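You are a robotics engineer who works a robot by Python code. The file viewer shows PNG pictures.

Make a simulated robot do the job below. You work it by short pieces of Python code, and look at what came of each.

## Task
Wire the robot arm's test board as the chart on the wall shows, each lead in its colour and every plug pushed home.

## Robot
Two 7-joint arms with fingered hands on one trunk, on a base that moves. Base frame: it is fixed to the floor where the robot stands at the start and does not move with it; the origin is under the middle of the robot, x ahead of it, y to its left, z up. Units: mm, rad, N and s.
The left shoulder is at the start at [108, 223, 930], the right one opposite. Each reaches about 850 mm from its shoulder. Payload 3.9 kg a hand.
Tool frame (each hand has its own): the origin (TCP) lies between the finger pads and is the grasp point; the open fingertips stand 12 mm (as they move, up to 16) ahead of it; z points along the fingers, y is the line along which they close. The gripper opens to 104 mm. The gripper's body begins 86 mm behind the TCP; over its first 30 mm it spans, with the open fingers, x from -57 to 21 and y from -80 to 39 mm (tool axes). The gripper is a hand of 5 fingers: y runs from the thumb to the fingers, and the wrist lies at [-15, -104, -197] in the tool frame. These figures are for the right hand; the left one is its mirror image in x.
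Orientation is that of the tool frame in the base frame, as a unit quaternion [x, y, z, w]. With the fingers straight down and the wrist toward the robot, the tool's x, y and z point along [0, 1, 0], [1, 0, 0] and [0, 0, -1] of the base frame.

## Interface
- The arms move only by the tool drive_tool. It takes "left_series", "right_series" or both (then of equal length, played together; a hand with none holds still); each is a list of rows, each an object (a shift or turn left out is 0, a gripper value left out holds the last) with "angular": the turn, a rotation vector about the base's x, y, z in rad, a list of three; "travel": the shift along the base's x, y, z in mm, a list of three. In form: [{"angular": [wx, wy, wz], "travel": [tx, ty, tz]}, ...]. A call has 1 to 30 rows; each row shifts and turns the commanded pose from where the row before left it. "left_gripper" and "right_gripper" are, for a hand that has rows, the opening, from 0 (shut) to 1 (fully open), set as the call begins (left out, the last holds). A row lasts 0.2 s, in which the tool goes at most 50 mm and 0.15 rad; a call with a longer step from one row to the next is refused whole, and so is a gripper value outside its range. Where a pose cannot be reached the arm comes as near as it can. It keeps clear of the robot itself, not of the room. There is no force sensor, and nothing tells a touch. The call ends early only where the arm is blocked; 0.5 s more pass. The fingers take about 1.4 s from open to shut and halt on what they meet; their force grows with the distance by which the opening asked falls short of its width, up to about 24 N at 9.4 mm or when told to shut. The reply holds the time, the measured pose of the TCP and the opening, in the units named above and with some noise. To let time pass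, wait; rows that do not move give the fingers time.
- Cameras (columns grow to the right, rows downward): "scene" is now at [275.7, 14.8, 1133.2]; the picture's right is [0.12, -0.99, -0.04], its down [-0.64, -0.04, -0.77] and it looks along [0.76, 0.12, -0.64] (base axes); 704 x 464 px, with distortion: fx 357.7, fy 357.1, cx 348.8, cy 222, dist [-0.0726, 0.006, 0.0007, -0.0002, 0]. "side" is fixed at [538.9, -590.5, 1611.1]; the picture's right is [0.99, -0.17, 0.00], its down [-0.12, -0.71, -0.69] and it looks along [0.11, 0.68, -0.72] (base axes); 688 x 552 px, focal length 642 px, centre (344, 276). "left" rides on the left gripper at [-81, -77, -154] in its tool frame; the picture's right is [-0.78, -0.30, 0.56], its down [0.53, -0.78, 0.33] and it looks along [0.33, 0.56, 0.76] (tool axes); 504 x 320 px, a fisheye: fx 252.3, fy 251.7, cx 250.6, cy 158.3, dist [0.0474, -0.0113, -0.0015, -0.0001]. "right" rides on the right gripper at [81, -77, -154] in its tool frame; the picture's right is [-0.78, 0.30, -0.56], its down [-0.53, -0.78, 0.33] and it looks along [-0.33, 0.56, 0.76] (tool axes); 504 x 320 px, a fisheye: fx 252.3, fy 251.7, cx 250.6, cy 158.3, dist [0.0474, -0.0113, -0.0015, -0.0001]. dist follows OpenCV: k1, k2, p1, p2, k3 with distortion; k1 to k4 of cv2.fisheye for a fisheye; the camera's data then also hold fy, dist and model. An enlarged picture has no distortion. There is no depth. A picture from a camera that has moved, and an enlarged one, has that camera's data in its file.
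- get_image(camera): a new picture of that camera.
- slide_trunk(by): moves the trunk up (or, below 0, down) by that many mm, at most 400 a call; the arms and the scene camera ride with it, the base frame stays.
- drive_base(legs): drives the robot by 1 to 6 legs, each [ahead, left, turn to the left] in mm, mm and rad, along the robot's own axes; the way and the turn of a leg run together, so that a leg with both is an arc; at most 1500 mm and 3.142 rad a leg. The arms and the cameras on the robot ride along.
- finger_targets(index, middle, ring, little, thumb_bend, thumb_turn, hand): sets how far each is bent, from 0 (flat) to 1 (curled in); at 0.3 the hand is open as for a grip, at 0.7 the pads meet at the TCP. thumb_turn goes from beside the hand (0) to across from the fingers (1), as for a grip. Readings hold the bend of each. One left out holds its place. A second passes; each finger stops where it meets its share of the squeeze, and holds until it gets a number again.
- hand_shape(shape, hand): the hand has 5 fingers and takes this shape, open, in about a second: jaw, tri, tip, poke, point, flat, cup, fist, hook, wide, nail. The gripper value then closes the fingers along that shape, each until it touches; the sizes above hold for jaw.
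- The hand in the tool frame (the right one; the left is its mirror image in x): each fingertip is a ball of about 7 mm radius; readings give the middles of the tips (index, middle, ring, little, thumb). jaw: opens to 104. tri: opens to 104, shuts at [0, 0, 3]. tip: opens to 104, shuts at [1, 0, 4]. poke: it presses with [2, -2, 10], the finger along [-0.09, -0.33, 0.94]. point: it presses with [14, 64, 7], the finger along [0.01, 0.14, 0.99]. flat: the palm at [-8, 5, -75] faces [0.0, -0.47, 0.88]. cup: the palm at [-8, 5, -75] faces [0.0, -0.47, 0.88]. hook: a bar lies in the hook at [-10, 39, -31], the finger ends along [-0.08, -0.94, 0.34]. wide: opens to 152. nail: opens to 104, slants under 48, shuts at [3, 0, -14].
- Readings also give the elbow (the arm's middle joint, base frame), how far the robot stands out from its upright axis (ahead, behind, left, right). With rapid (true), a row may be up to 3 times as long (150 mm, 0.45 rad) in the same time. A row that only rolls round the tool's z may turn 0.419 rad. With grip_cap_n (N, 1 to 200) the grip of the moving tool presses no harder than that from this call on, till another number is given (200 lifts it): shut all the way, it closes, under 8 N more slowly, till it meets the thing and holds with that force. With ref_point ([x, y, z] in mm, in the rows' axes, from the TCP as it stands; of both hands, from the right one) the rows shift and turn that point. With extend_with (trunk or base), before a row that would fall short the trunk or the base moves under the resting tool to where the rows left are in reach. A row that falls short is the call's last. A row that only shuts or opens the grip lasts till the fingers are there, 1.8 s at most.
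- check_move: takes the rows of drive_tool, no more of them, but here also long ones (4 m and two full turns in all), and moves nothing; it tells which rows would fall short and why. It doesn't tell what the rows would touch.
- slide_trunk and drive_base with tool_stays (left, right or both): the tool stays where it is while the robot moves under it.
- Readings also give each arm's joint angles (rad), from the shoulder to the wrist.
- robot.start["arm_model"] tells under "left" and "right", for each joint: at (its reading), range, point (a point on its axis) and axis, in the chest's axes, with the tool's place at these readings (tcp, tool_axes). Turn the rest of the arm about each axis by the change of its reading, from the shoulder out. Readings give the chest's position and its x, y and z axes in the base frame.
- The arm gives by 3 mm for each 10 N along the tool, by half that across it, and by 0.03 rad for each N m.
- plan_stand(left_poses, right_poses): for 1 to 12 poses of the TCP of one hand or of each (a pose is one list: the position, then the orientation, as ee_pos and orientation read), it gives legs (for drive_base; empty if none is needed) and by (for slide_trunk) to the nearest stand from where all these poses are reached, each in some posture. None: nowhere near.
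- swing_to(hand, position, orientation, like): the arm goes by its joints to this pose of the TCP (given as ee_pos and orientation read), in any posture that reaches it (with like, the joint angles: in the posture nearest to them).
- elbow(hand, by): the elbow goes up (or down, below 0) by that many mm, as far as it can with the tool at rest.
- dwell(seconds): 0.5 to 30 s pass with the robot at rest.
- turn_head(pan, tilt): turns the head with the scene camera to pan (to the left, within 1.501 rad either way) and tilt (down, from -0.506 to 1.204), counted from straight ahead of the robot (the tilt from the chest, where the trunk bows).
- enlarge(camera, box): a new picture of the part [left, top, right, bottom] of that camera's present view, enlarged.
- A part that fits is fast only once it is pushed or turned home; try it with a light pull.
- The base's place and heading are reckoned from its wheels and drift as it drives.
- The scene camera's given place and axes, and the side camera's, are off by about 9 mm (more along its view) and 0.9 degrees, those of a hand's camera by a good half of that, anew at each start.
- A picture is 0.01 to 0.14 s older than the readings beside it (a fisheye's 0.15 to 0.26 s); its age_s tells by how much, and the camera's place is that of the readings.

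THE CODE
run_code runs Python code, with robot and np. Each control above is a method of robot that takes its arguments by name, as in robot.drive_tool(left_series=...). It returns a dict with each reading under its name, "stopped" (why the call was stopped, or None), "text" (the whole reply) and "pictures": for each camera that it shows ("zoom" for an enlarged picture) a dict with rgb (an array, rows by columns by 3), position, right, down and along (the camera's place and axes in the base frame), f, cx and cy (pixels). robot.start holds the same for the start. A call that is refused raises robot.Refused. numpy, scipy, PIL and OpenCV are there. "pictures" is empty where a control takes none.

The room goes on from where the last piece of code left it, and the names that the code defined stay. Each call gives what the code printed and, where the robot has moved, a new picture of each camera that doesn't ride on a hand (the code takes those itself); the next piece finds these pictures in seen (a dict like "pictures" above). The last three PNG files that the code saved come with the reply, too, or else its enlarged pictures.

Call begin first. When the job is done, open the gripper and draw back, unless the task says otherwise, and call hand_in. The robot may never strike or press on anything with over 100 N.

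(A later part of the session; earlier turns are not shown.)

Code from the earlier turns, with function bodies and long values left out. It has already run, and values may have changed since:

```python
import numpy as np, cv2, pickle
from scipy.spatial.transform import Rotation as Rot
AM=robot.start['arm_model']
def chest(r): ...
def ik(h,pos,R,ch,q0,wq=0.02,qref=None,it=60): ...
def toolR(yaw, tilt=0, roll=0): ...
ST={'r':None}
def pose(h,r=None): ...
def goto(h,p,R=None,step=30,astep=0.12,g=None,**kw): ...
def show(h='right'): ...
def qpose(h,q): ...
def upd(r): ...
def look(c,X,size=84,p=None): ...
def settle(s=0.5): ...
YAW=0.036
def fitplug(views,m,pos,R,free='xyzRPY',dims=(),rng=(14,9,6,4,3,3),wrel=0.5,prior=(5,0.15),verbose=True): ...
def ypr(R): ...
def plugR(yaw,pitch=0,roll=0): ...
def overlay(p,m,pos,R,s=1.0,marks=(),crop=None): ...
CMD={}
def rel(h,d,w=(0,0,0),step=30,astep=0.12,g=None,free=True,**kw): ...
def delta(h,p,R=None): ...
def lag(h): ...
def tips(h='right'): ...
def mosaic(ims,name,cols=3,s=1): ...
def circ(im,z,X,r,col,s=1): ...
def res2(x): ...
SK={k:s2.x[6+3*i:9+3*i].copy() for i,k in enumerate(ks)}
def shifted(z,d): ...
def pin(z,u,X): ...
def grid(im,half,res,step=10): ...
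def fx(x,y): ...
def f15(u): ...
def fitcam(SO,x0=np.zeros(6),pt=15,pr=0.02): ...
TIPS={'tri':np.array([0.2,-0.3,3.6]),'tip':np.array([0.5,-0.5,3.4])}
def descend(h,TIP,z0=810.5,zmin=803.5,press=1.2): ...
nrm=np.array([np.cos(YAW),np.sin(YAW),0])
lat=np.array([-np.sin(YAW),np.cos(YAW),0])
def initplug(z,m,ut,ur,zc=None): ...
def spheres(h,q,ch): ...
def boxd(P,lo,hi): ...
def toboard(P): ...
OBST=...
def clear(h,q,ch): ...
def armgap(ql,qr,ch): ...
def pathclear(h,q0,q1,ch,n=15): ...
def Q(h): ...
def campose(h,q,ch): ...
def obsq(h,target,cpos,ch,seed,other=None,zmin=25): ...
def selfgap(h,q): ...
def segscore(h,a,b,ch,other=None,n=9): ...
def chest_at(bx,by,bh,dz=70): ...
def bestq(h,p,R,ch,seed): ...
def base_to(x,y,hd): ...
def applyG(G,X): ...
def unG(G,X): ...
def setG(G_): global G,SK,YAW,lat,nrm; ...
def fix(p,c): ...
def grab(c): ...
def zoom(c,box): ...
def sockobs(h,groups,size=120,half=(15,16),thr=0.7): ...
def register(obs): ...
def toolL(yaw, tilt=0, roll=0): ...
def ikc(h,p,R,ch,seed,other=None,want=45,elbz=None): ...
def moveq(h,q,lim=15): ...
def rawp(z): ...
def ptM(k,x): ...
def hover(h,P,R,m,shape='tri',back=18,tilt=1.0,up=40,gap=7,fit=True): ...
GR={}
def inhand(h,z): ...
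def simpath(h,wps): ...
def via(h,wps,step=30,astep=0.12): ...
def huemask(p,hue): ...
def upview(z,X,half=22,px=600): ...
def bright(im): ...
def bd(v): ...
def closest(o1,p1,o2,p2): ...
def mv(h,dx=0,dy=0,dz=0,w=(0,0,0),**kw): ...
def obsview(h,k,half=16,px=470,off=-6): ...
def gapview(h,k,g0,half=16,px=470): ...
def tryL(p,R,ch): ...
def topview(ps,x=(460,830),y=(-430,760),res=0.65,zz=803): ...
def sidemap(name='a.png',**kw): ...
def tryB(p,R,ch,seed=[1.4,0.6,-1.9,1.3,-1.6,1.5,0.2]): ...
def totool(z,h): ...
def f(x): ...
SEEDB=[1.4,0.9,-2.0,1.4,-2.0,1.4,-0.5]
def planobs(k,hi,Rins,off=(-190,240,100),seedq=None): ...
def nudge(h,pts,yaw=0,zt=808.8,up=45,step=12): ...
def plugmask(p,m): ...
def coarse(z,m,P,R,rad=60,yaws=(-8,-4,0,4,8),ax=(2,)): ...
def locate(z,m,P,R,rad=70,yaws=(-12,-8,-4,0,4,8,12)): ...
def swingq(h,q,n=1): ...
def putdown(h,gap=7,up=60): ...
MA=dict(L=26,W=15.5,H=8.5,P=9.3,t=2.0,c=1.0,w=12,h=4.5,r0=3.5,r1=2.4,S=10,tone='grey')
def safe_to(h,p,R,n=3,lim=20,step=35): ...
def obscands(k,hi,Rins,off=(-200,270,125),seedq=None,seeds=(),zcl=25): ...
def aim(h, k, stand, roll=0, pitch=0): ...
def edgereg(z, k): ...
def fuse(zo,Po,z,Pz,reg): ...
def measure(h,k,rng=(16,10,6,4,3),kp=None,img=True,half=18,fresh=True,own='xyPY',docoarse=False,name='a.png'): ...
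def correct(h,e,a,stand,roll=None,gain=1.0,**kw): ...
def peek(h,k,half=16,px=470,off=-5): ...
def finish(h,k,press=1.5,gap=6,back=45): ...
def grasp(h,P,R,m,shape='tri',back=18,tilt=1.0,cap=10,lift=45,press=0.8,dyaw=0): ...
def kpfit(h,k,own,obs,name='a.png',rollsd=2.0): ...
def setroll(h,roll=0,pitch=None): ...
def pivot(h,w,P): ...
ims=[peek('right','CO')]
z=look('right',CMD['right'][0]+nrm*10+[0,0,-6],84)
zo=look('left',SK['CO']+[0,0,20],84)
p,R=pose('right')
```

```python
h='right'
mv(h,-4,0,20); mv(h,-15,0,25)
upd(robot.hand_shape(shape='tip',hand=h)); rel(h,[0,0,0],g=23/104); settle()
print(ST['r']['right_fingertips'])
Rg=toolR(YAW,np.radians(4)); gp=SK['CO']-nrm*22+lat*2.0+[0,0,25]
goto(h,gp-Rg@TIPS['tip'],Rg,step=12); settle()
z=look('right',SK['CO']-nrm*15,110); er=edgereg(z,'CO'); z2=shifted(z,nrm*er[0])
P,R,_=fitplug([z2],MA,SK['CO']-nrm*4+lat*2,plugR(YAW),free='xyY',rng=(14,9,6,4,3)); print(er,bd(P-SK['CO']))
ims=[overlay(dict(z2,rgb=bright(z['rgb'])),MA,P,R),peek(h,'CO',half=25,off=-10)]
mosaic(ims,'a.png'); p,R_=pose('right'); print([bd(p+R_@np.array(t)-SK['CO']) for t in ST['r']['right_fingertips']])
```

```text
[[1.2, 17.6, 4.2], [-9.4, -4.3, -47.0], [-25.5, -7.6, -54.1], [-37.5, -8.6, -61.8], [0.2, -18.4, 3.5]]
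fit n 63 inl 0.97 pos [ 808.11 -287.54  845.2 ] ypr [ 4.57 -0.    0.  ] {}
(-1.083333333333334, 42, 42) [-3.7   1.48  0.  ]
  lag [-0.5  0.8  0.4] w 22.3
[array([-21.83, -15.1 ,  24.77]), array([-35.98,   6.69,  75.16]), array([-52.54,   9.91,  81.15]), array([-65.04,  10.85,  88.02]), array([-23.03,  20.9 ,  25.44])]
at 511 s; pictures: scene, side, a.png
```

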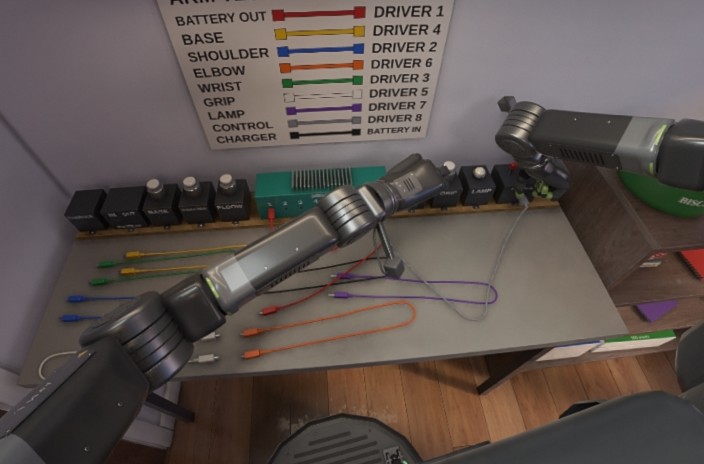

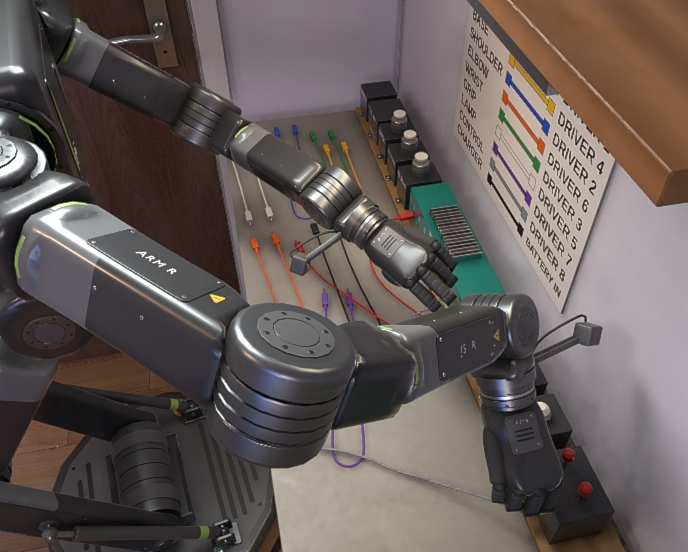

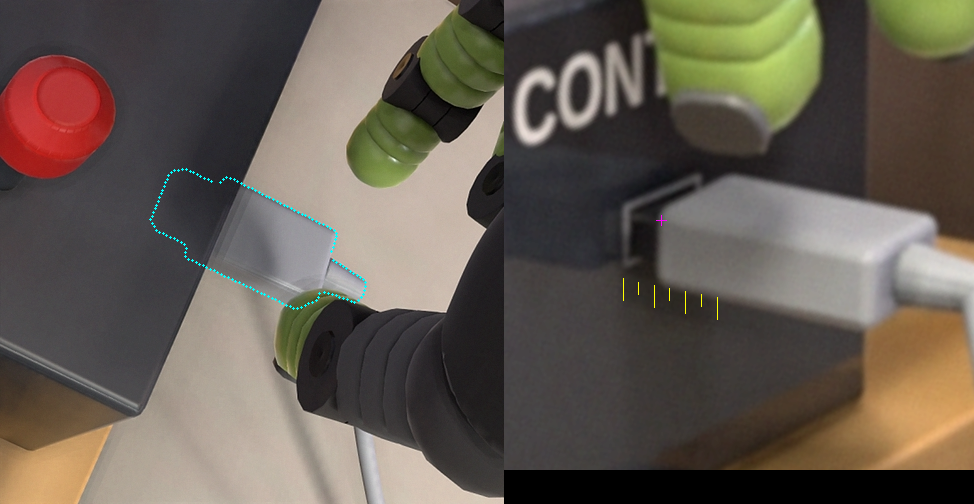

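```python
print(np.degrees(YAW))
rel(h,-lat*1.0+[0,0,-24.3],step=8); rel(h,[0,0,0],g=0.0,grip_cap_n=18); ims=[peek(h,'CO')]
mv(h,3); ims.append(peek(h,'CO'))
mv(h,2.5); ims.append(peek(h,'CO'))
z=look('right',CMD['right'][0]+nrm*10+[0,0,-6],84); ims.append(bright(z['rgb']))
mosaic(ims,'a.png',cols=4)
```

```text
1.361754412786288
  lag [-0.2  0.3  0.7] w 12.3
  lag [-1.7  0.   0.5] w 12.3
  lag [-4.4 -1.3  0.9] w 12.2
at 516 s; pictures: scene, side, a.png
```

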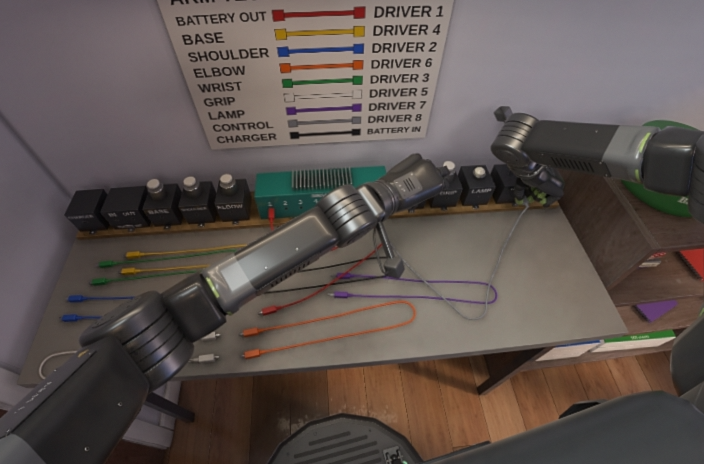

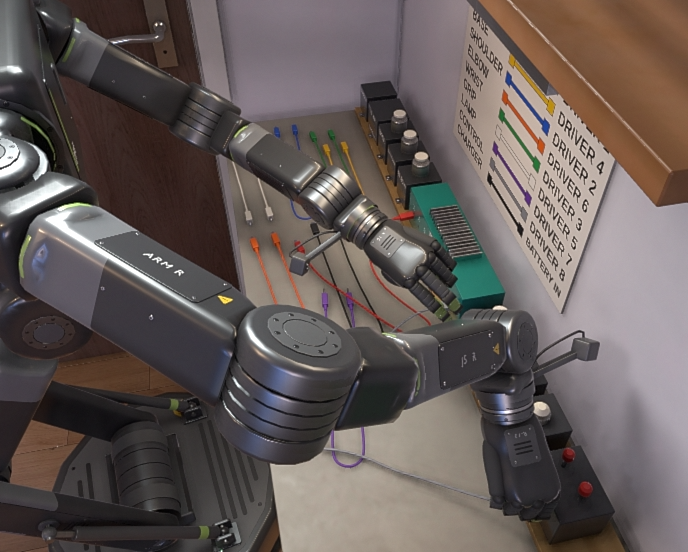

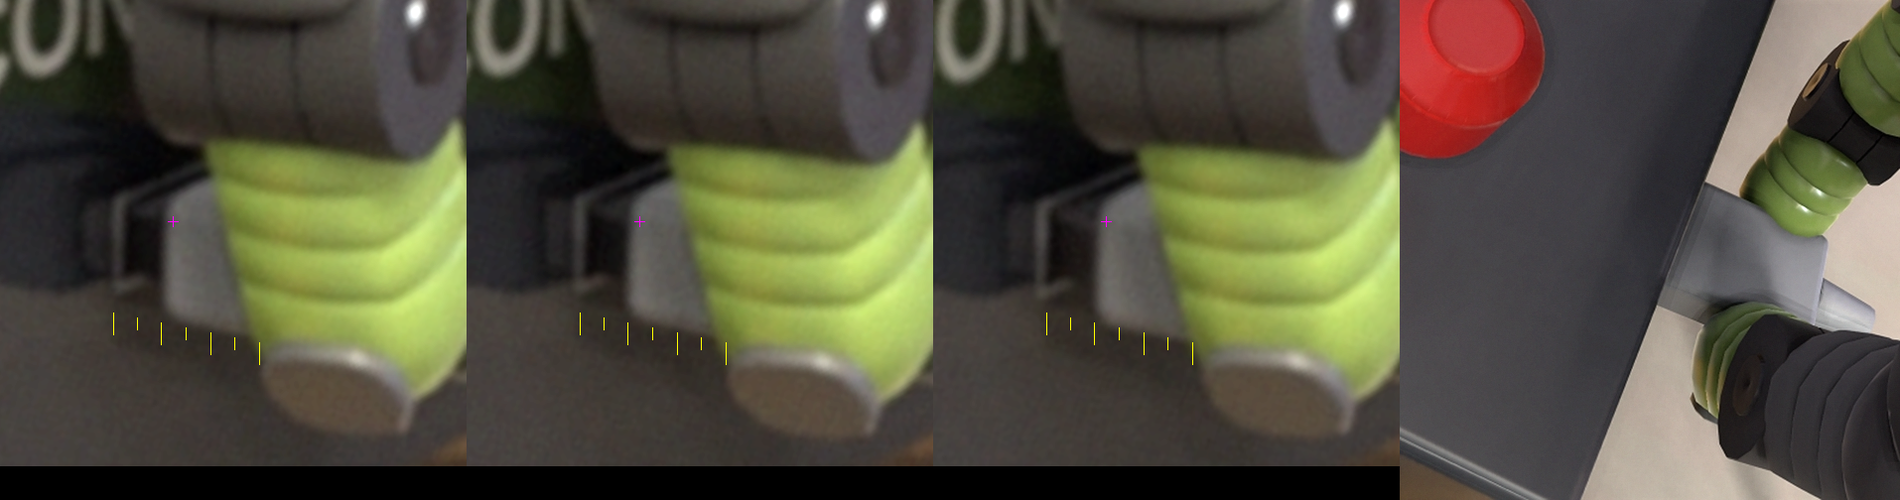

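```python
def ownyaw(h,k,gap=4,size=84):
    z=look(h,CMD[h][0]+nrm*10+[0,0,-6],size); er=edgereg(z,k); z2=shifted(z,nrm*er[0]) if er and abs(er[0])<5 else z; m=GR[h]['m']
    P,R,_=fitplug([z2],m,SK[k]-nrm*gap+lat*GR.get('y0',0),plugR(YAW),free='xyY',rng=(18,12,8,5,3),verbose=False)
    print('  own',bd(P-SK[k]).round(1),'yaw',round(ypr(R)[0]-np.degrees(YAW),1),er and round(er[0],1)); return overlay(dict(z2,rgb=bright(z['rgb'])),m,P,R)
GR['y0']=1.5
ims=[ownyaw(h,'CO')]
mv(h,-2,2.5,-0.3); ims.append(peek(h,'CO')); ims.append(ownyaw(h,'CO'))
mv(h,3,0.5); ims.append(peek(h,'CO')); ims.append(ownyaw(h,'CO'))
mosaic(ims,'a.png',cols=3)
```

```text
own [-3.7  0.2  0. ] yaw 2.8 0.1
  lag [-2.7 -1.6  0.4] w 12.1
  own [-3.4  2.4  0. ] yaw 1.3 -1.1
  lag [-4.5 -2.9  1. ] w 12.1
  own [-3.4  2.7  0. ] yaw 2.5 -0.7
at 519 s; pictures: scene, side, a.png
```

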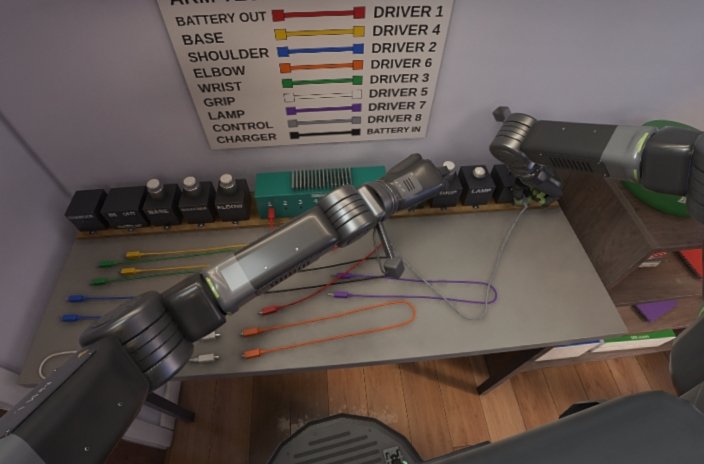

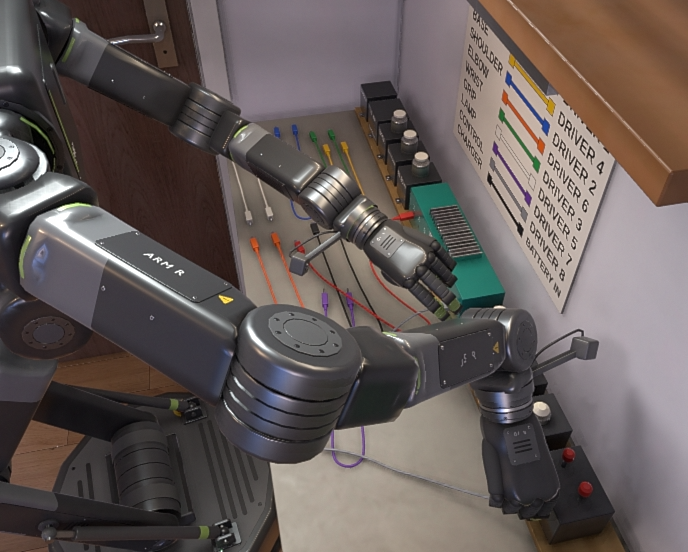

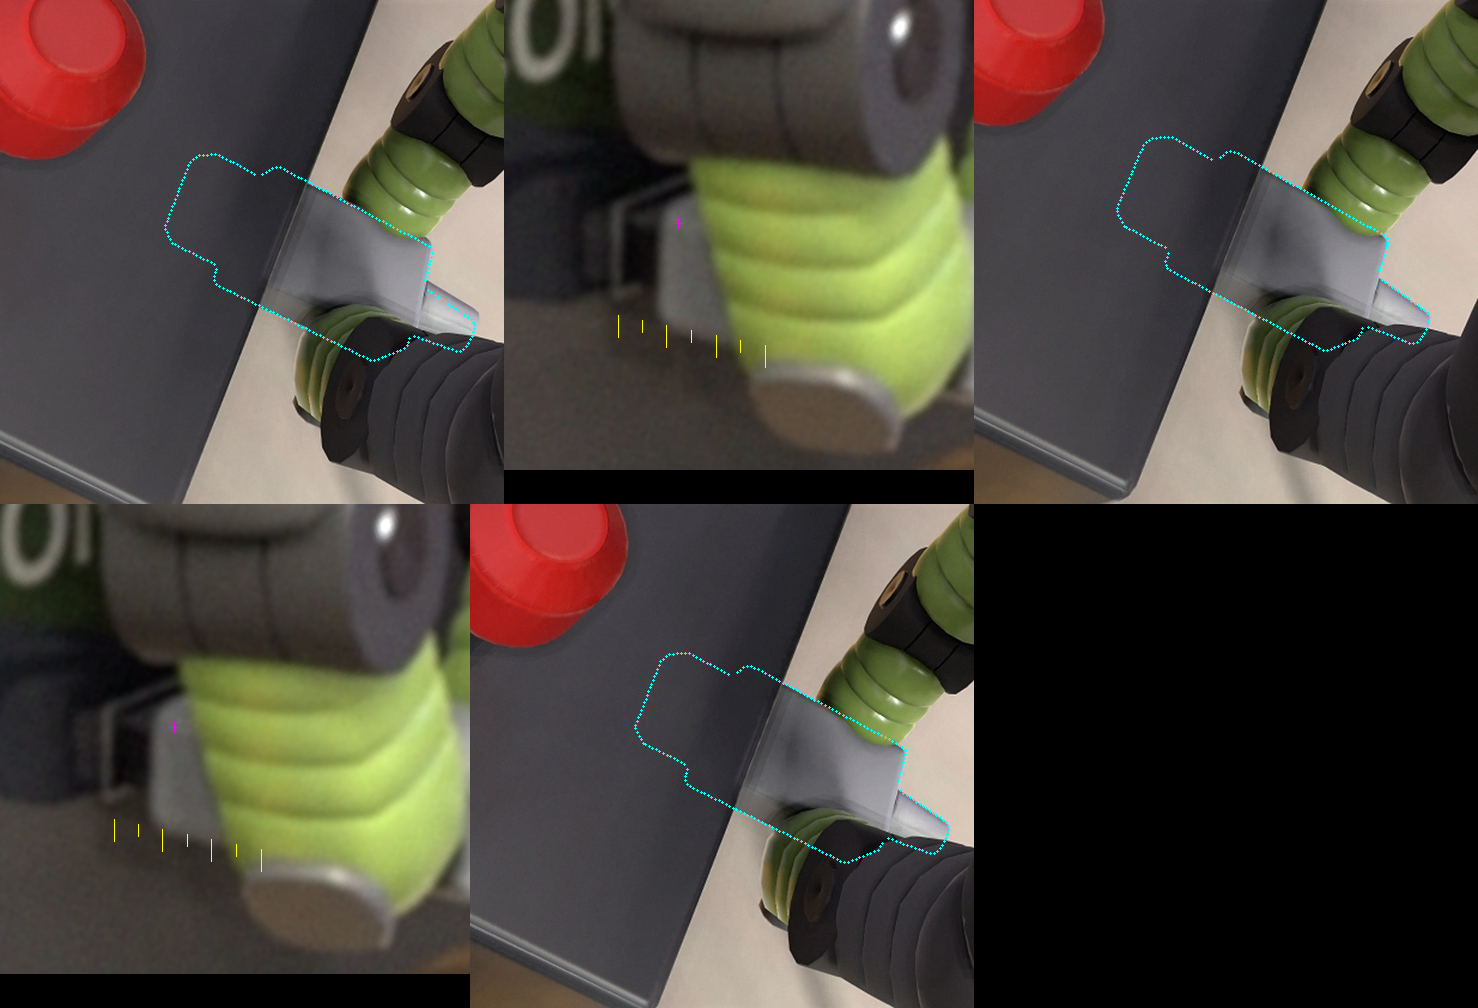

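```python
mv(h,0.5,-0.8,0.3,g=0.0,grip_cap_n=24); ims=[peek(h,'CO')]
for i in range(2):
    mv(h,1.6); ims.append(peek(h,'CO'))
ims.append(ownyaw(h,'CO'))
mosaic(ims,'a.png',cols=4)
```

```text
lag [-4.7 -2.1  0.8] w 11.2
  lag [-5.2 -1.2  1.8] w 11.1
  lag [-6.9 -0.3 -0.2] w 10.9
  own [-4.4  2.9  0. ] yaw 0.1 -1.8
at 522 s; pictures: scene, side, a.png
```

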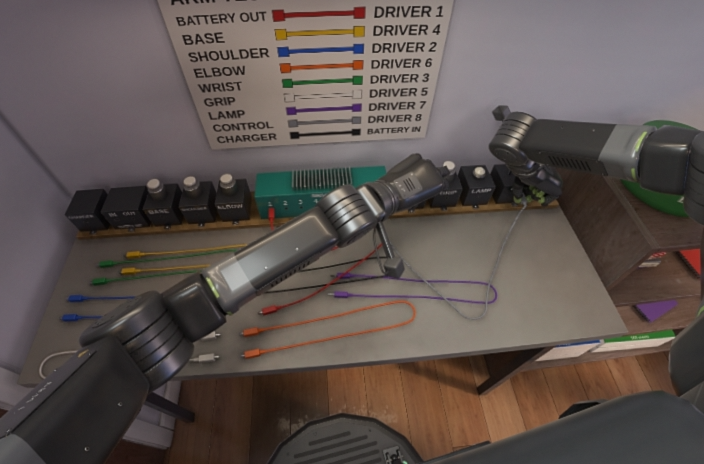

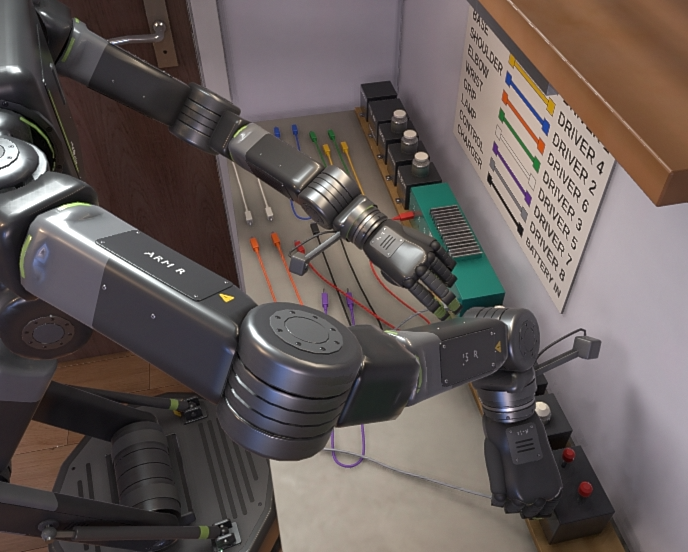

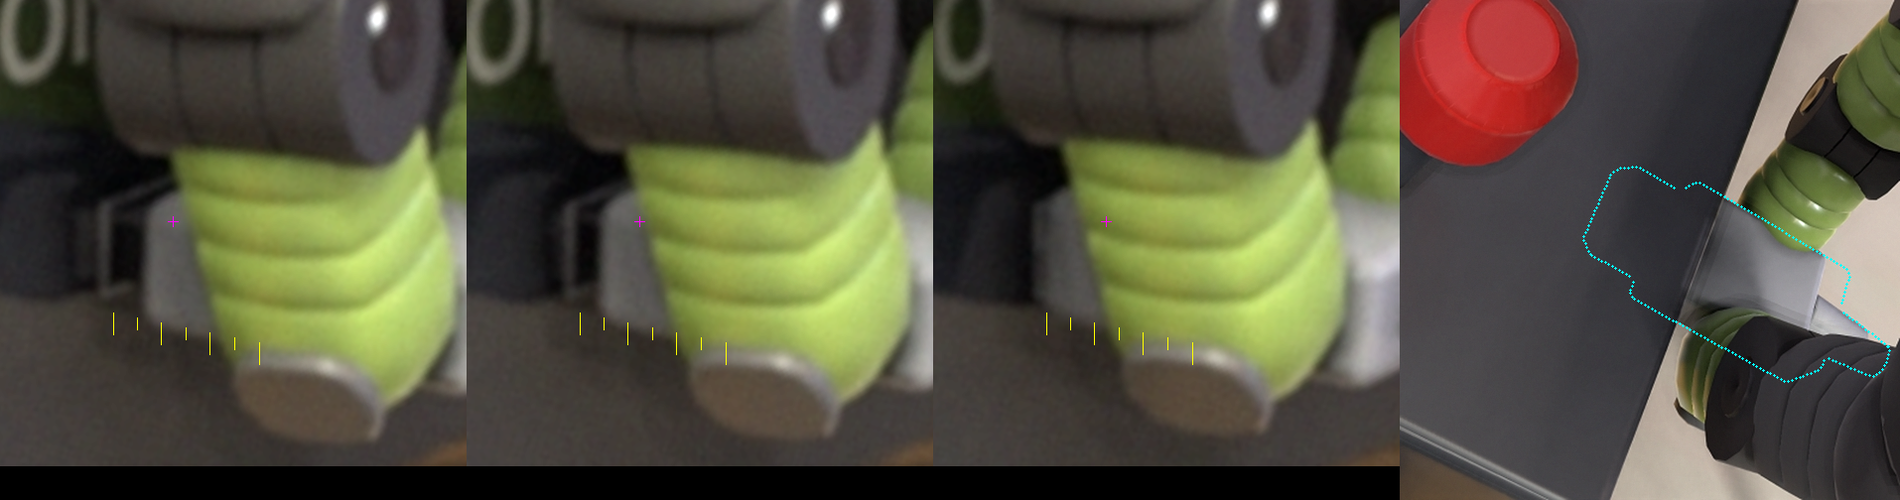

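```python
finish('right','CO',press=0.0)
```

```text
lag [-6.9 -0.3 -0.3] w 10.9
  lag [0. 1. 2.] w 10.4
  lag [-0.8 -0.2  0.8] w 23.3
at 530 s; pictures: scene, side, a.png
```

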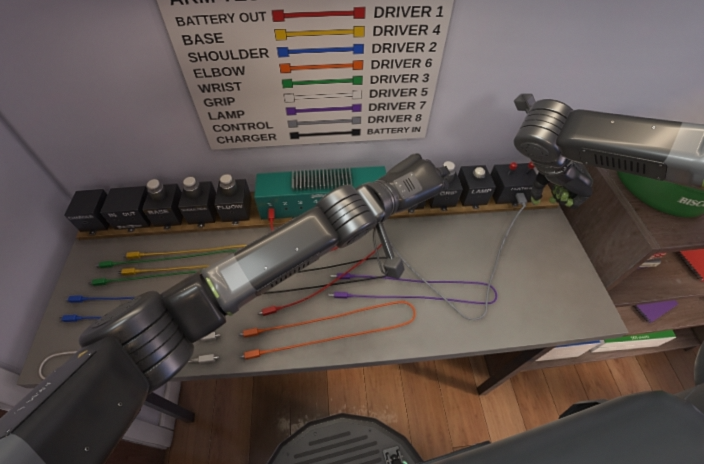

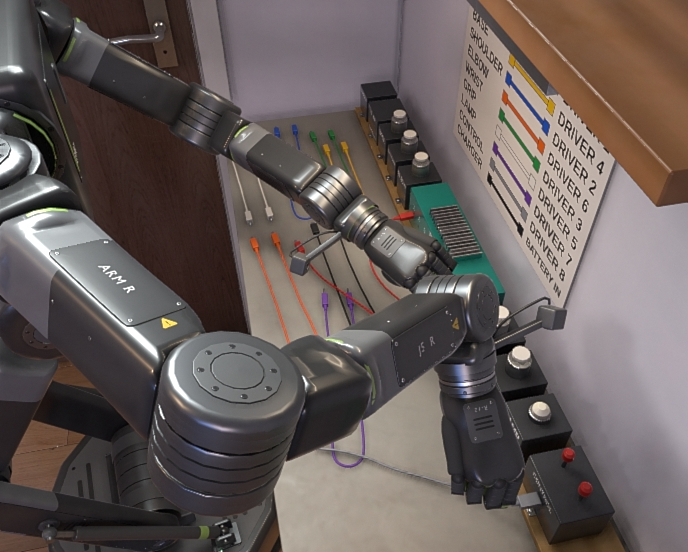

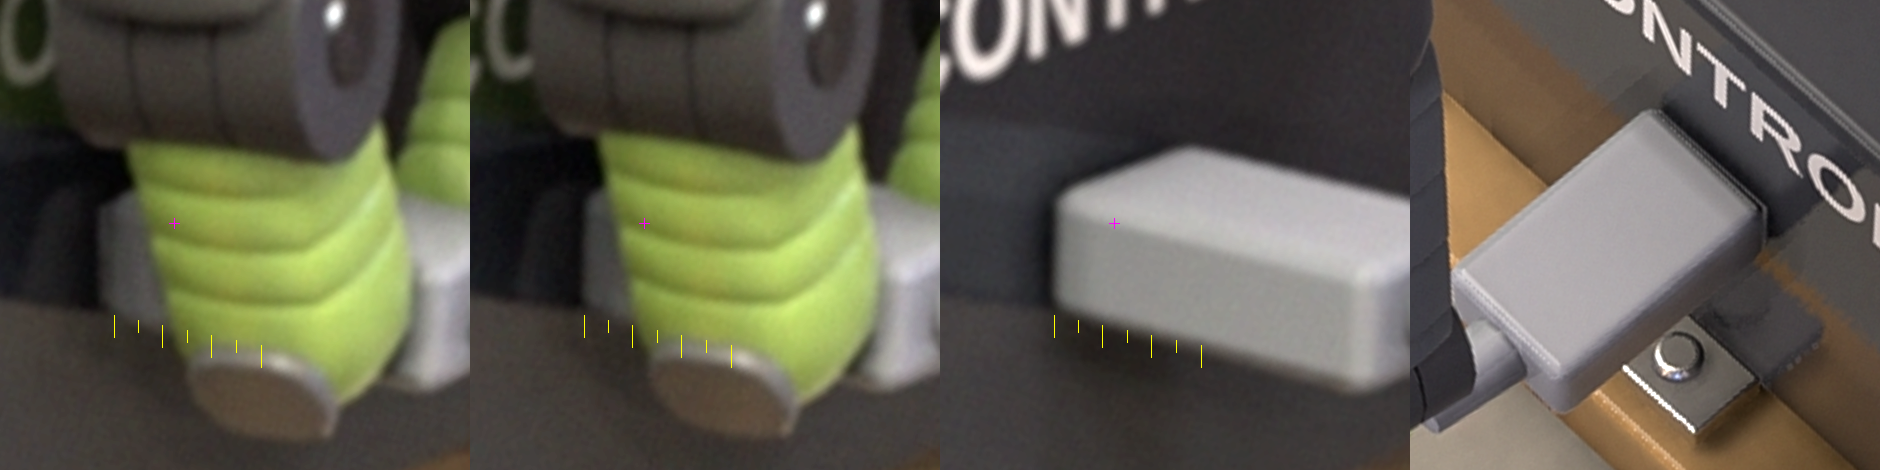

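```python
show('left'); show('right')
pL,RL=CMD['left']; pR,RR=CMD['right']
ok=simpath('right',[(pR+[-40,0,90],RR),(np.array([560,-290,1020.]),RR)]); print(ok)
ok2=simpath('left',[(pL+[-60,60,50],RL),(np.array([600,170,1020.]),RL)]); print(ok2)
```

```text
left t 530.2 p [753.6 -42.6 939.3] x [0.762, 0.448, 0.467] y [0.162, -0.83, 0.533] w 23.5 q [0.862, -0.056, -1.272, 1.29, 0.447, -0.328, -0.147] elb [453.2, 368.1, 1024.7]
right t 530.2 p [ 737.3 -287.8  913.9] x [0.997, 0.026, 0.068] y [0.026, -1.0, -0.001] w 23.3 q [1.555, 1.185, -1.934, 1.677, 0.984, -1.58, 2.36] elb [475.2, -342.7, 1224.6]
[(108, (89, 'back'), np.float64(0.0)), (174, (144, 'shelf'), np.float64(0.0))] [ 1.78  1.7  -1.83  2.4   1.01 -1.99  2.35] ['every row is in reach']
True
[(103, (124, 'boxes'), np.float64(0.0)), (158, (13, 'handle'), np.float64(0.0))] [ 0.71  0.73 -1.11  2.28  0.54 -0.54 -0.05] ['every row is in reach']
True
at 530 s; pictures: scene, side
```

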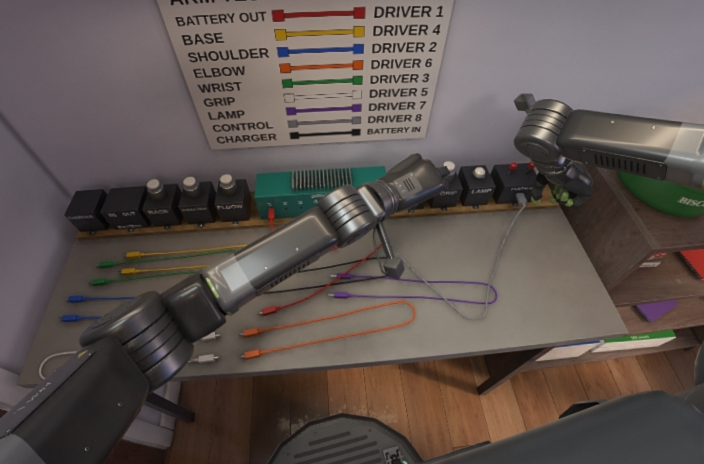

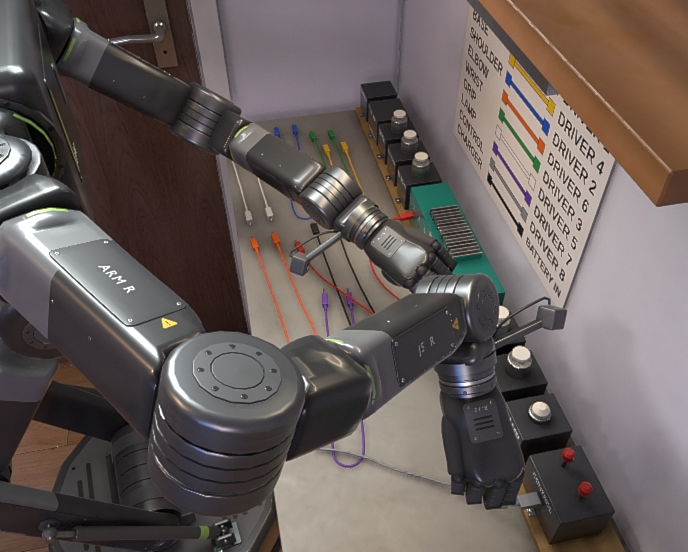

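```python
via('right',[(pR+[-40,0,90],RR)])
via('left',[(pL+[-50,60,60],RL),(np.array([680,170,1030.]),RL)]); print(clear('left',Q('left'),chest(ST['r'])))
upd(robot.hand_shape(shape='tri',hand='right')); rel('right',[0,0,0],g=0.2,grip_cap_n=10)
Rg=toolR(np.radians(84),0.02)
wp=[(np.array([640,-100,960.]),toolR(np.radians(40),0.02)),(np.array([625,100,900.]),Rg)]
print(simpath('right',wp))
sidemap('a.png')
```

```text
(np.float64(28.424704905703294), 'handle')
[(108, (142, 'back'), np.float64(0.0)), (23, (152, 'shelf'), np.float64(0.0))] [ 1.48  0.56 -1.98  2.2   0.63 -1.55  2.11] ['every row is in reach']
True
at 537 s; pictures: scene, side, a.png
```

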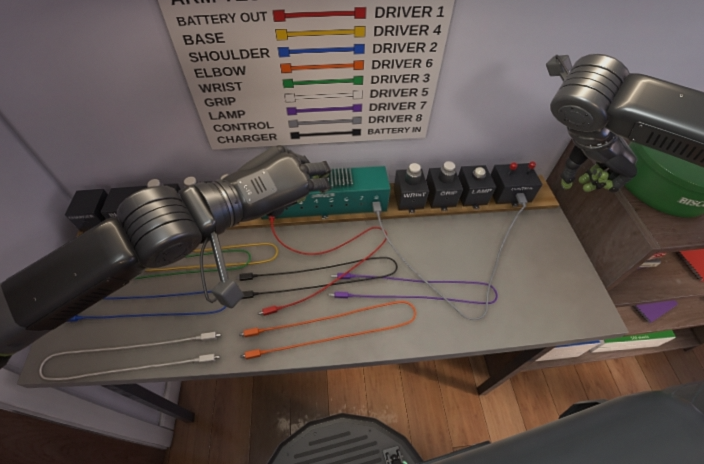

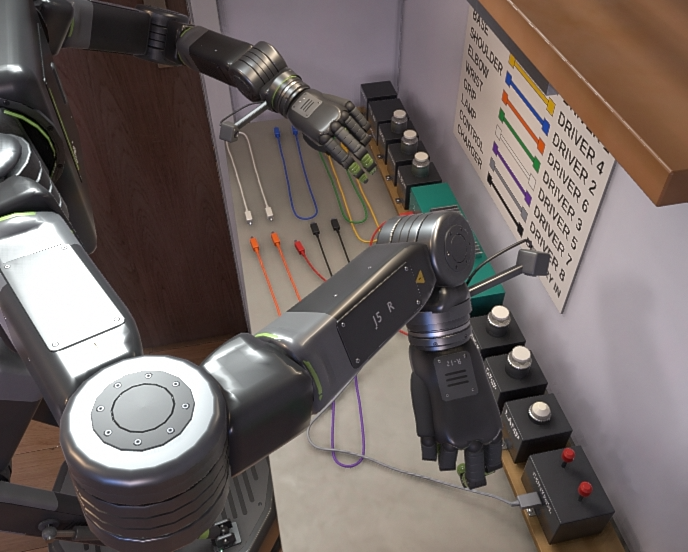

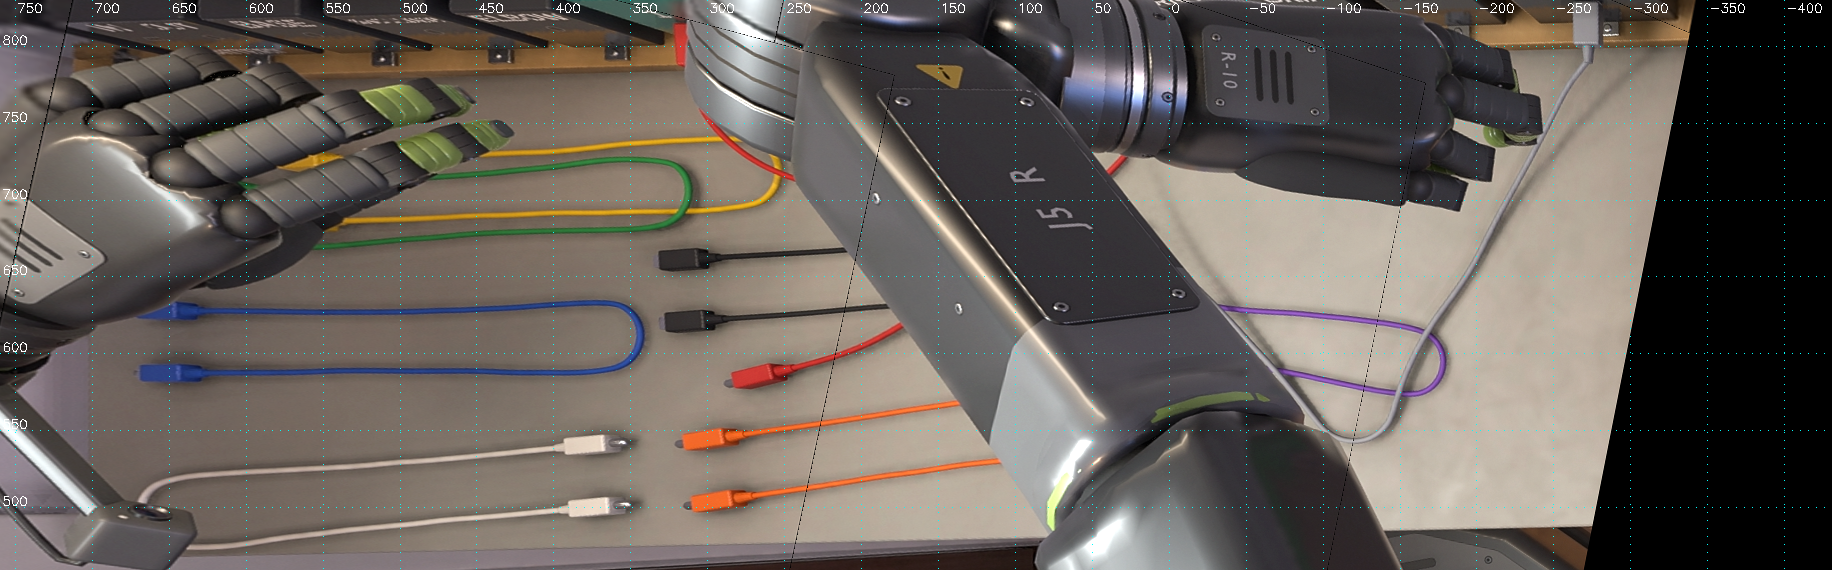

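```python
show('left'); show('right')
def basepath(x,y,hd,ql=None,qr=None):
    bx,by,bh=ST['r']['robot x, y, heading']; c,C=chest(ST['r']); ql=Q('left') if ql is None else ql; qr=Q('right') if qr is None else qr
    out={'left':(1e9,),'right':(1e9,)}
    for X,Y,H in [(bx+(x-bx)*s,by+(y-by)*s,bh) for s in np.linspace(0,1,5)]+[(x,y,bh+(hd-bh)*s) for s in np.linspace(0,1,9)]:
        Rz=Rot.from_euler('z',H-bh).as_matrix(); ch=(Rz@(c-[bx,by,0])+[X,Y,0],Rz@C)
        for h_,q in(('left',ql),('right',qr)): out[h_]=min(out[h_],(round(float(clear(h_,q,ch)[0])),clear(h_,q,ch)[1],round(H,2)))
    return out
OBST['tin']=([-200,-720,900],[60,-440,1030])
print(basepath(230,90,-0.35))
wp=[(np.array([600,-80,1020.]),toolR(np.radians(35),0.3))]
print(simpath('right',wp))
```

```text
left t 536.9 p [ 679.3  168.8 1029.4] x [0.762, 0.448, 0.467] y [0.162, -0.83, 0.533] w 23.5 q [0.939, 0.648, -1.197, 2.025, 0.759, -0.44, -0.157] elb [383.7, 580.3, 1080.2]
right t 536.9 p [ 697.8 -287.4 1003.3] x [0.997, 0.026, 0.068] y [0.026, -1.0, -0.001] w 21.4 q [1.698, 1.346, -1.82, 1.906, 1.021, -1.819, 2.279] elb [431.7, -370.0, 1241.0]
{'left': (29, 'handle', 0.19), 'right': (-2, 'tin', np.float64(-0.01))}
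[(142, (147, 'shelf'), np.float64(41.2))] [ 1.44  1.09 -1.54  2.49  0.9  -1.96  2.54] ['right hand would fall short: row 3 (row 3: joint 4 at its end (1 is at the shoulder); short by 46.0 mm and 0.122 rad; the last pose is in reach with the trunk moved by -200.0 mm; with extend_with the robot looks for a place from which the rows are in reach)']
False
at 537 s; pictures: scene, side
```

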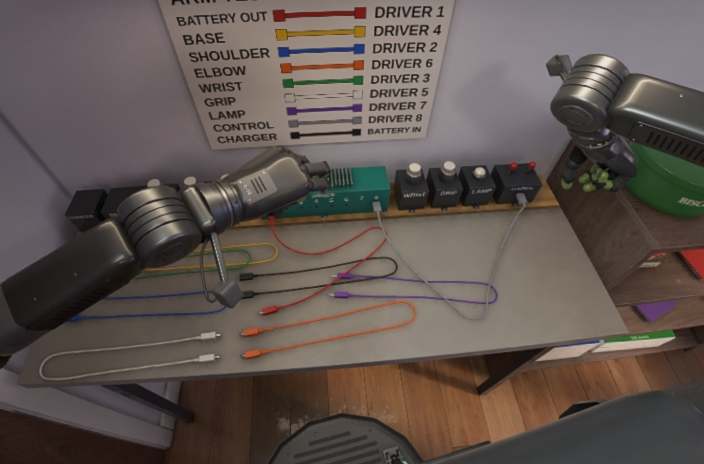

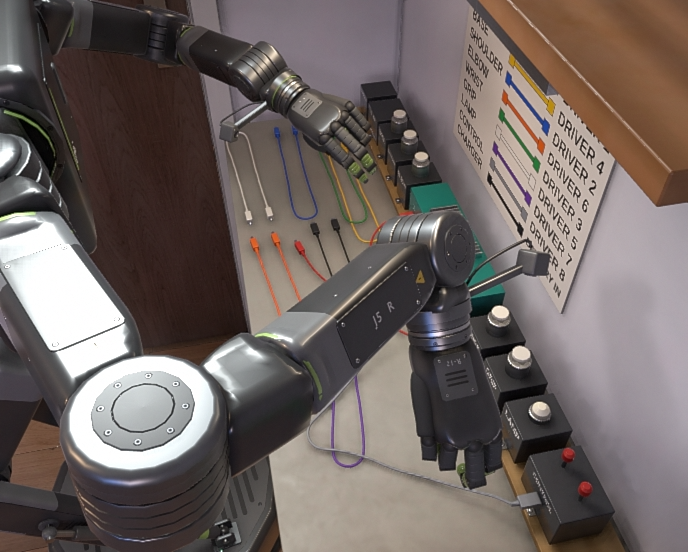

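```python
def qwps(h,q,n=6):
    q0=Q(h); return [qpose(h,q0*(1-s)+np.array(q)*s) for s in np.arange(1,n+1)/n]
ch=chest(ST['r'])
for q in ([0.9,0.3,-1.4,1.9,0,-0.7,1.2],[1.1,0.4,-1.5,1.9,0.2,-0.9,1.4],[1.2,0.5,-1.6,2.0,0.3,-1.0,1.5],[1.2,0.6,-1.5,1.8,0.3,-1.0,1.5]):
    q=np.array(q); print(q,qpose('right',q)[0],'seg',round(segscore('right',Q('right'),q,ch,Q('left'),n=15)),basepath(230,90,-0.35,qr=q))
chL=chest_at(230,90,-0.35)
for k in ['D6','D3','D2','EL','SH','BASE','OUT','IN','CH']:
    print(k,tryB(SK[k]-nrm*35,toolL(YAW,0.02),chL,SEEDB))
print('park',tryB([700,-60,830],toolL(0,0.02),chL,SEEDB),tryB([680,0,830],toolL(0,0.02),chL,SEEDB))
```

```text
[ 0.9  0.3 -1.4  1.9  0.  -0.7  1.2] [596.89 382.5  981.64] seg -36 {'left': (29, 'handle', 0.19), 'right': (138, 'boxes', np.float64(-0.35))}
[ 1.1  0.4 -1.5  1.9  0.2 -0.9  1.4] [659.44 322.52 965.51] seg -46 {'left': (29, 'handle', 0.19), 'right': (107, 'boxes', np.float64(-0.22))}
[ 1.2  0.5 -1.6  2.   0.3 -1.   1.5] [657.13 270.52 953.17] seg -43 {'left': (29, 'handle', 0.19), 'right': (114, 'boxes', np.float64(-0.08))}
[ 1.2  0.6 -1.5  1.8  0.3 -1.   1.5] [787.89 190.25 960.12] seg -46 {'left': (29, 'handle', 0.19), 'right': (36, 'knobs', np.float64(0.12))}
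D6 e0 m0.35 (68, 'knobs') [1.5, 0.2, -2.1, 1.1, -1.6, 1.7, -0.3]
D3 e0 m0.38 (68, 'knobs') [1.5, 0.5, -2.1, 1.4, -1.7, 1.6, -0.3]
D2 e0 m0.39 (68, 'knobs') [1.5, 0.6, -2.1, 1.4, -1.8, 1.6, -0.3]
EL e0 m0.41 (68, 'knobs') [1.5, 0.9, -2.1, 1.6, -1.9, 1.6, -0.4]
SH e0 m0.46 (68, 'knobs') [1.5, 1.1, -2.0, 1.6, -2.0, 1.6, -0.5]
BASE e0 m0.54 (68, 'knobs') [1.4, 1.2, -2.0, 1.6, -2.1, 1.5, -0.7]
OUT e0 m0.59 (68, 'knobs') [1.4, 1.3, -2.0, 1.5, -2.1, 1.4, -0.8]
IN e0 m0.59 (68, 'knobs') [1.4, 1.4, -2.0, 1.4, -2.1, 1.3, -0.9]
CH e0 m0.59 (75, 'knobs') [1.4, 1.4, -2.0, 1.3, -2.1, 1.2, -1.1]
park e0 m0.08 (111, 'boxes') [1.3, -0.3, -2.0, 0.4, -1.7, 1.8, -0.4] e0 m0.30 (126, 'boxes') [1.4, -0.0, -2.1, 1.0, -1.5, 1.7, -0.1]
at 537 s; pictures: none, as the robot has not moved
```

```python
for p_,yw in (([660,-60,990],40),([680,-90,1000],35),([650,-20,980],50)):
    R_=toolR(np.radians(yw),0.1); ok=simpath('right',[(np.array(p_,float),R_)]); q,e_,_=ik('right',np.array(p_,float),R_,ch,Q('right')); print(p_,ok,basepath(230,90,-0.35,qr=q))
```

```text
[(91, (140, 'back'), np.float64(0.0))] [ 1.64  0.96 -1.83  2.29  0.96 -1.81  2.41] ['every row is in reach']
[660, -60, 990] True {'left': (29, 'handle', 0.19), 'right': (147, 'cab', np.float64(-0.28))}
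[(126, (135, 'back'), np.float64(0.0))] [ 1.67  1.03 -1.82  2.22  0.98 -1.8   2.35] ['every row is in reach']
[680, -90, 1000] True {'left': (29, 'handle', 0.19), 'right': (118, 'tin', np.float64(-0.28))}
[(56, (144, 'shelf'), np.float64(0.0))] [ 1.62  0.88 -1.85  2.32  0.9  -1.77  2.37] ['every row is in reach']
[650, -20, 980] True {'left': (29, 'handle', 0.19), 'right': (142, 'shelf', 0.19)}
at 537 s; pictures: scene, side
```

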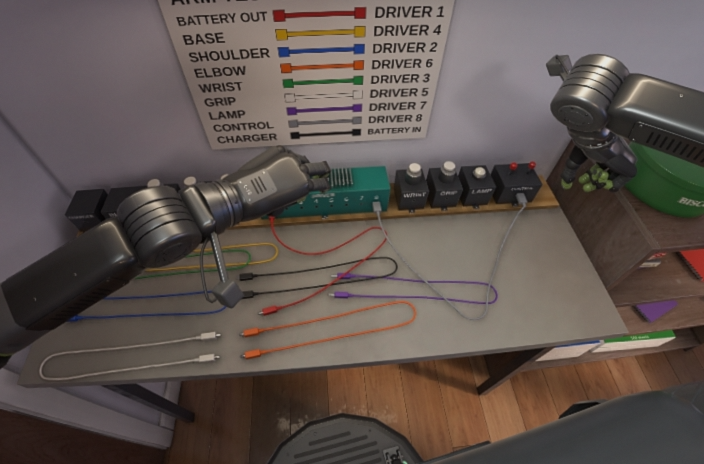

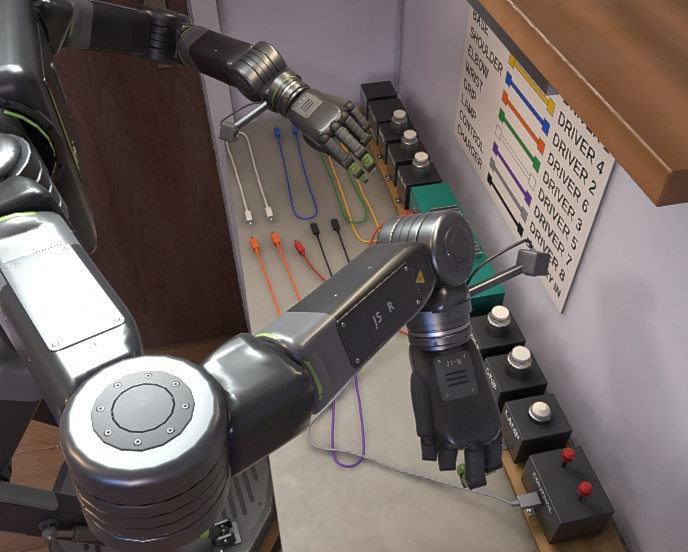

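```python
via('right',[(np.array([660,-60,990.]),toolR(np.radians(40),0.1))])
print(basepath(230,90,-0.35))
base_to(230,90,-0.35)
show('left'); show('right'); ch=chest(ST['r'])
SEEDA=[1.5,0.6,-1.9,2.2,0.7,-1.6,2.1]
for nm,p_,hd in (('white out',[498,383,812],-87),('white in',[538,386,812],-87)):
    for sd in (SEEDA,SEEDB):
        print(nm,tryB(p_,toolL(np.radians(hd),0.02),ch,sd))
for k in ['D5','D6']: print(k,tryB(SK[k]-nrm*35,toolL(YAW,0.02),ch,SEEDA))
print(AM['left']['range'])
```

```text
{'left': (29, 'handle', 0.19), 'right': (147, 'cab', np.float64(-0.28))}
[226.9, 89.8, -0.353] [473.0, 335.0, 476.0, 554.0]
left t 542.6 p [ 631.4 -114.7 1029.1] x [0.884, -0.007, 0.467] y [-0.288, -0.796, 0.532] w 23.5 q [0.941, 0.646, -1.201, 2.025, 0.756, -0.44, -0.154] elb [591.2, 389.2, 1082.5]
right t 542.6 p [ 496.2 -302.4  990.3] x [0.983, 0.155, 0.1] y [0.156, -0.988, -0.002] w 21.0 q [1.669, 0.974, -1.862, 2.299, 0.96, -1.796, 2.414] elb [261.5, -437.0, 1247.6]
white out e0 m0.09 (72, 'left') [-0.6, 1.6, -0.8, 2.4, -0.5, -1.1, 2.3]
white out e51 m0.01 (74, 'left') [1.7, 2.4, -2.6, 2.4, -2.9, 0.7, -2.2]
white in e0 m0.15 (76, 'left') [-0.6, 1.7, -0.7, 2.4, -0.4, -1.0, 2.3]
white in e46 m0.01 (52, 'left') [1.8, 2.2, -2.6, 2.4, -2.9, 0.7, -2.0]
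D5 e0 m0.14 (68, 'knobs') [1.5, 0.3, -2.1, 1.2, 1.5, -1.6, 2.9]
D6 e0 m0.15 (68, 'knobs') [1.5, 0.2, -2.1, 1.1, 1.5, -1.7, 2.8]
[[-1.15192, 2.96706], [-0.40143, 2.56563], [-2.56563, 2.56563], [0.03491, 2.51327], [-2.86234, 2.86234], [-2.00713, 2.00713], [-3.00197, 3.00197]]
at 543 s; pictures: scene, side
```

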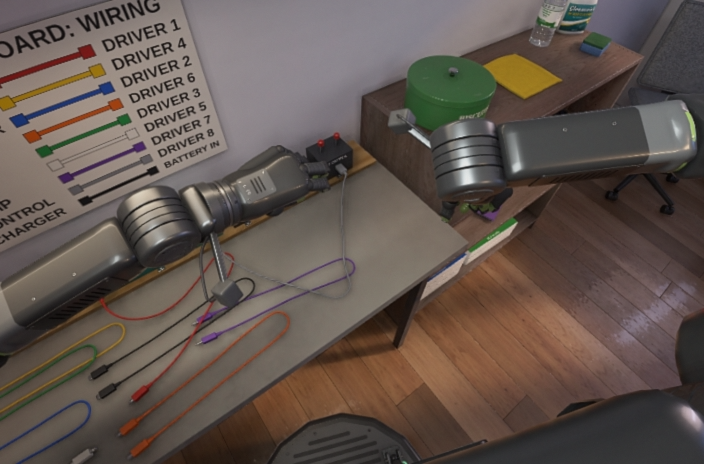

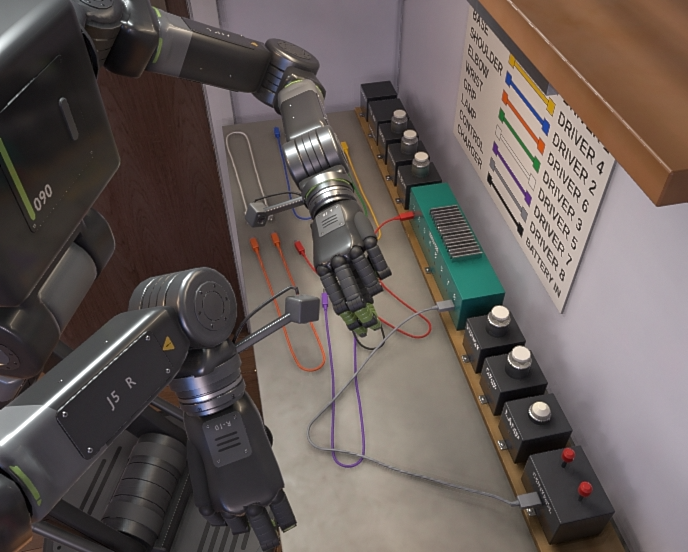

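```python
qm=np.array([1.1,0.7,-1.4,1.8,0,0.15,0.6])
print(segscore('left',Q('left'),qm,ch,Q('right'),n=15),qpose('left',qm)[0])
try:
    moveq('left',qm)
except Exception as ex: print(ex)
show('left')
wp=[(np.array([690,380,950.]),toolL(np.radians(10),0.25))]
print(simpath('left',wp))
qB,e_=ikc('left',wp[0][0],wp[0][1],ch,SEEDB); print(qB,e_,segscore('left',Q('left'),qB,ch,Q('right'),n=15))
```

```text
94.02209361544664 [ 671.1  -120.5  1054.95]
left t 544.9 p [ 672.7 -118.  1052.8] x [0.832, -0.002, 0.555] y [-0.444, -0.602, 0.664] w 23.5 q [1.119, 0.705, -1.424, 1.81, 0.108, 0.145, 0.496] elb [608.0, 400.0, 1120.5]
[(189, (44, 'shelf'), np.float64(0.0))] [ 2.08  1.07 -2.55  2.12 -1.89  1.65  0.06] ['every row is in reach']
True
[ 1.74  1.21 -2.11  2.11 -2.01  1.84 -0.03] 0.0077378149901910775 87.71630676023847
at 545 s; pictures: scene, side
```

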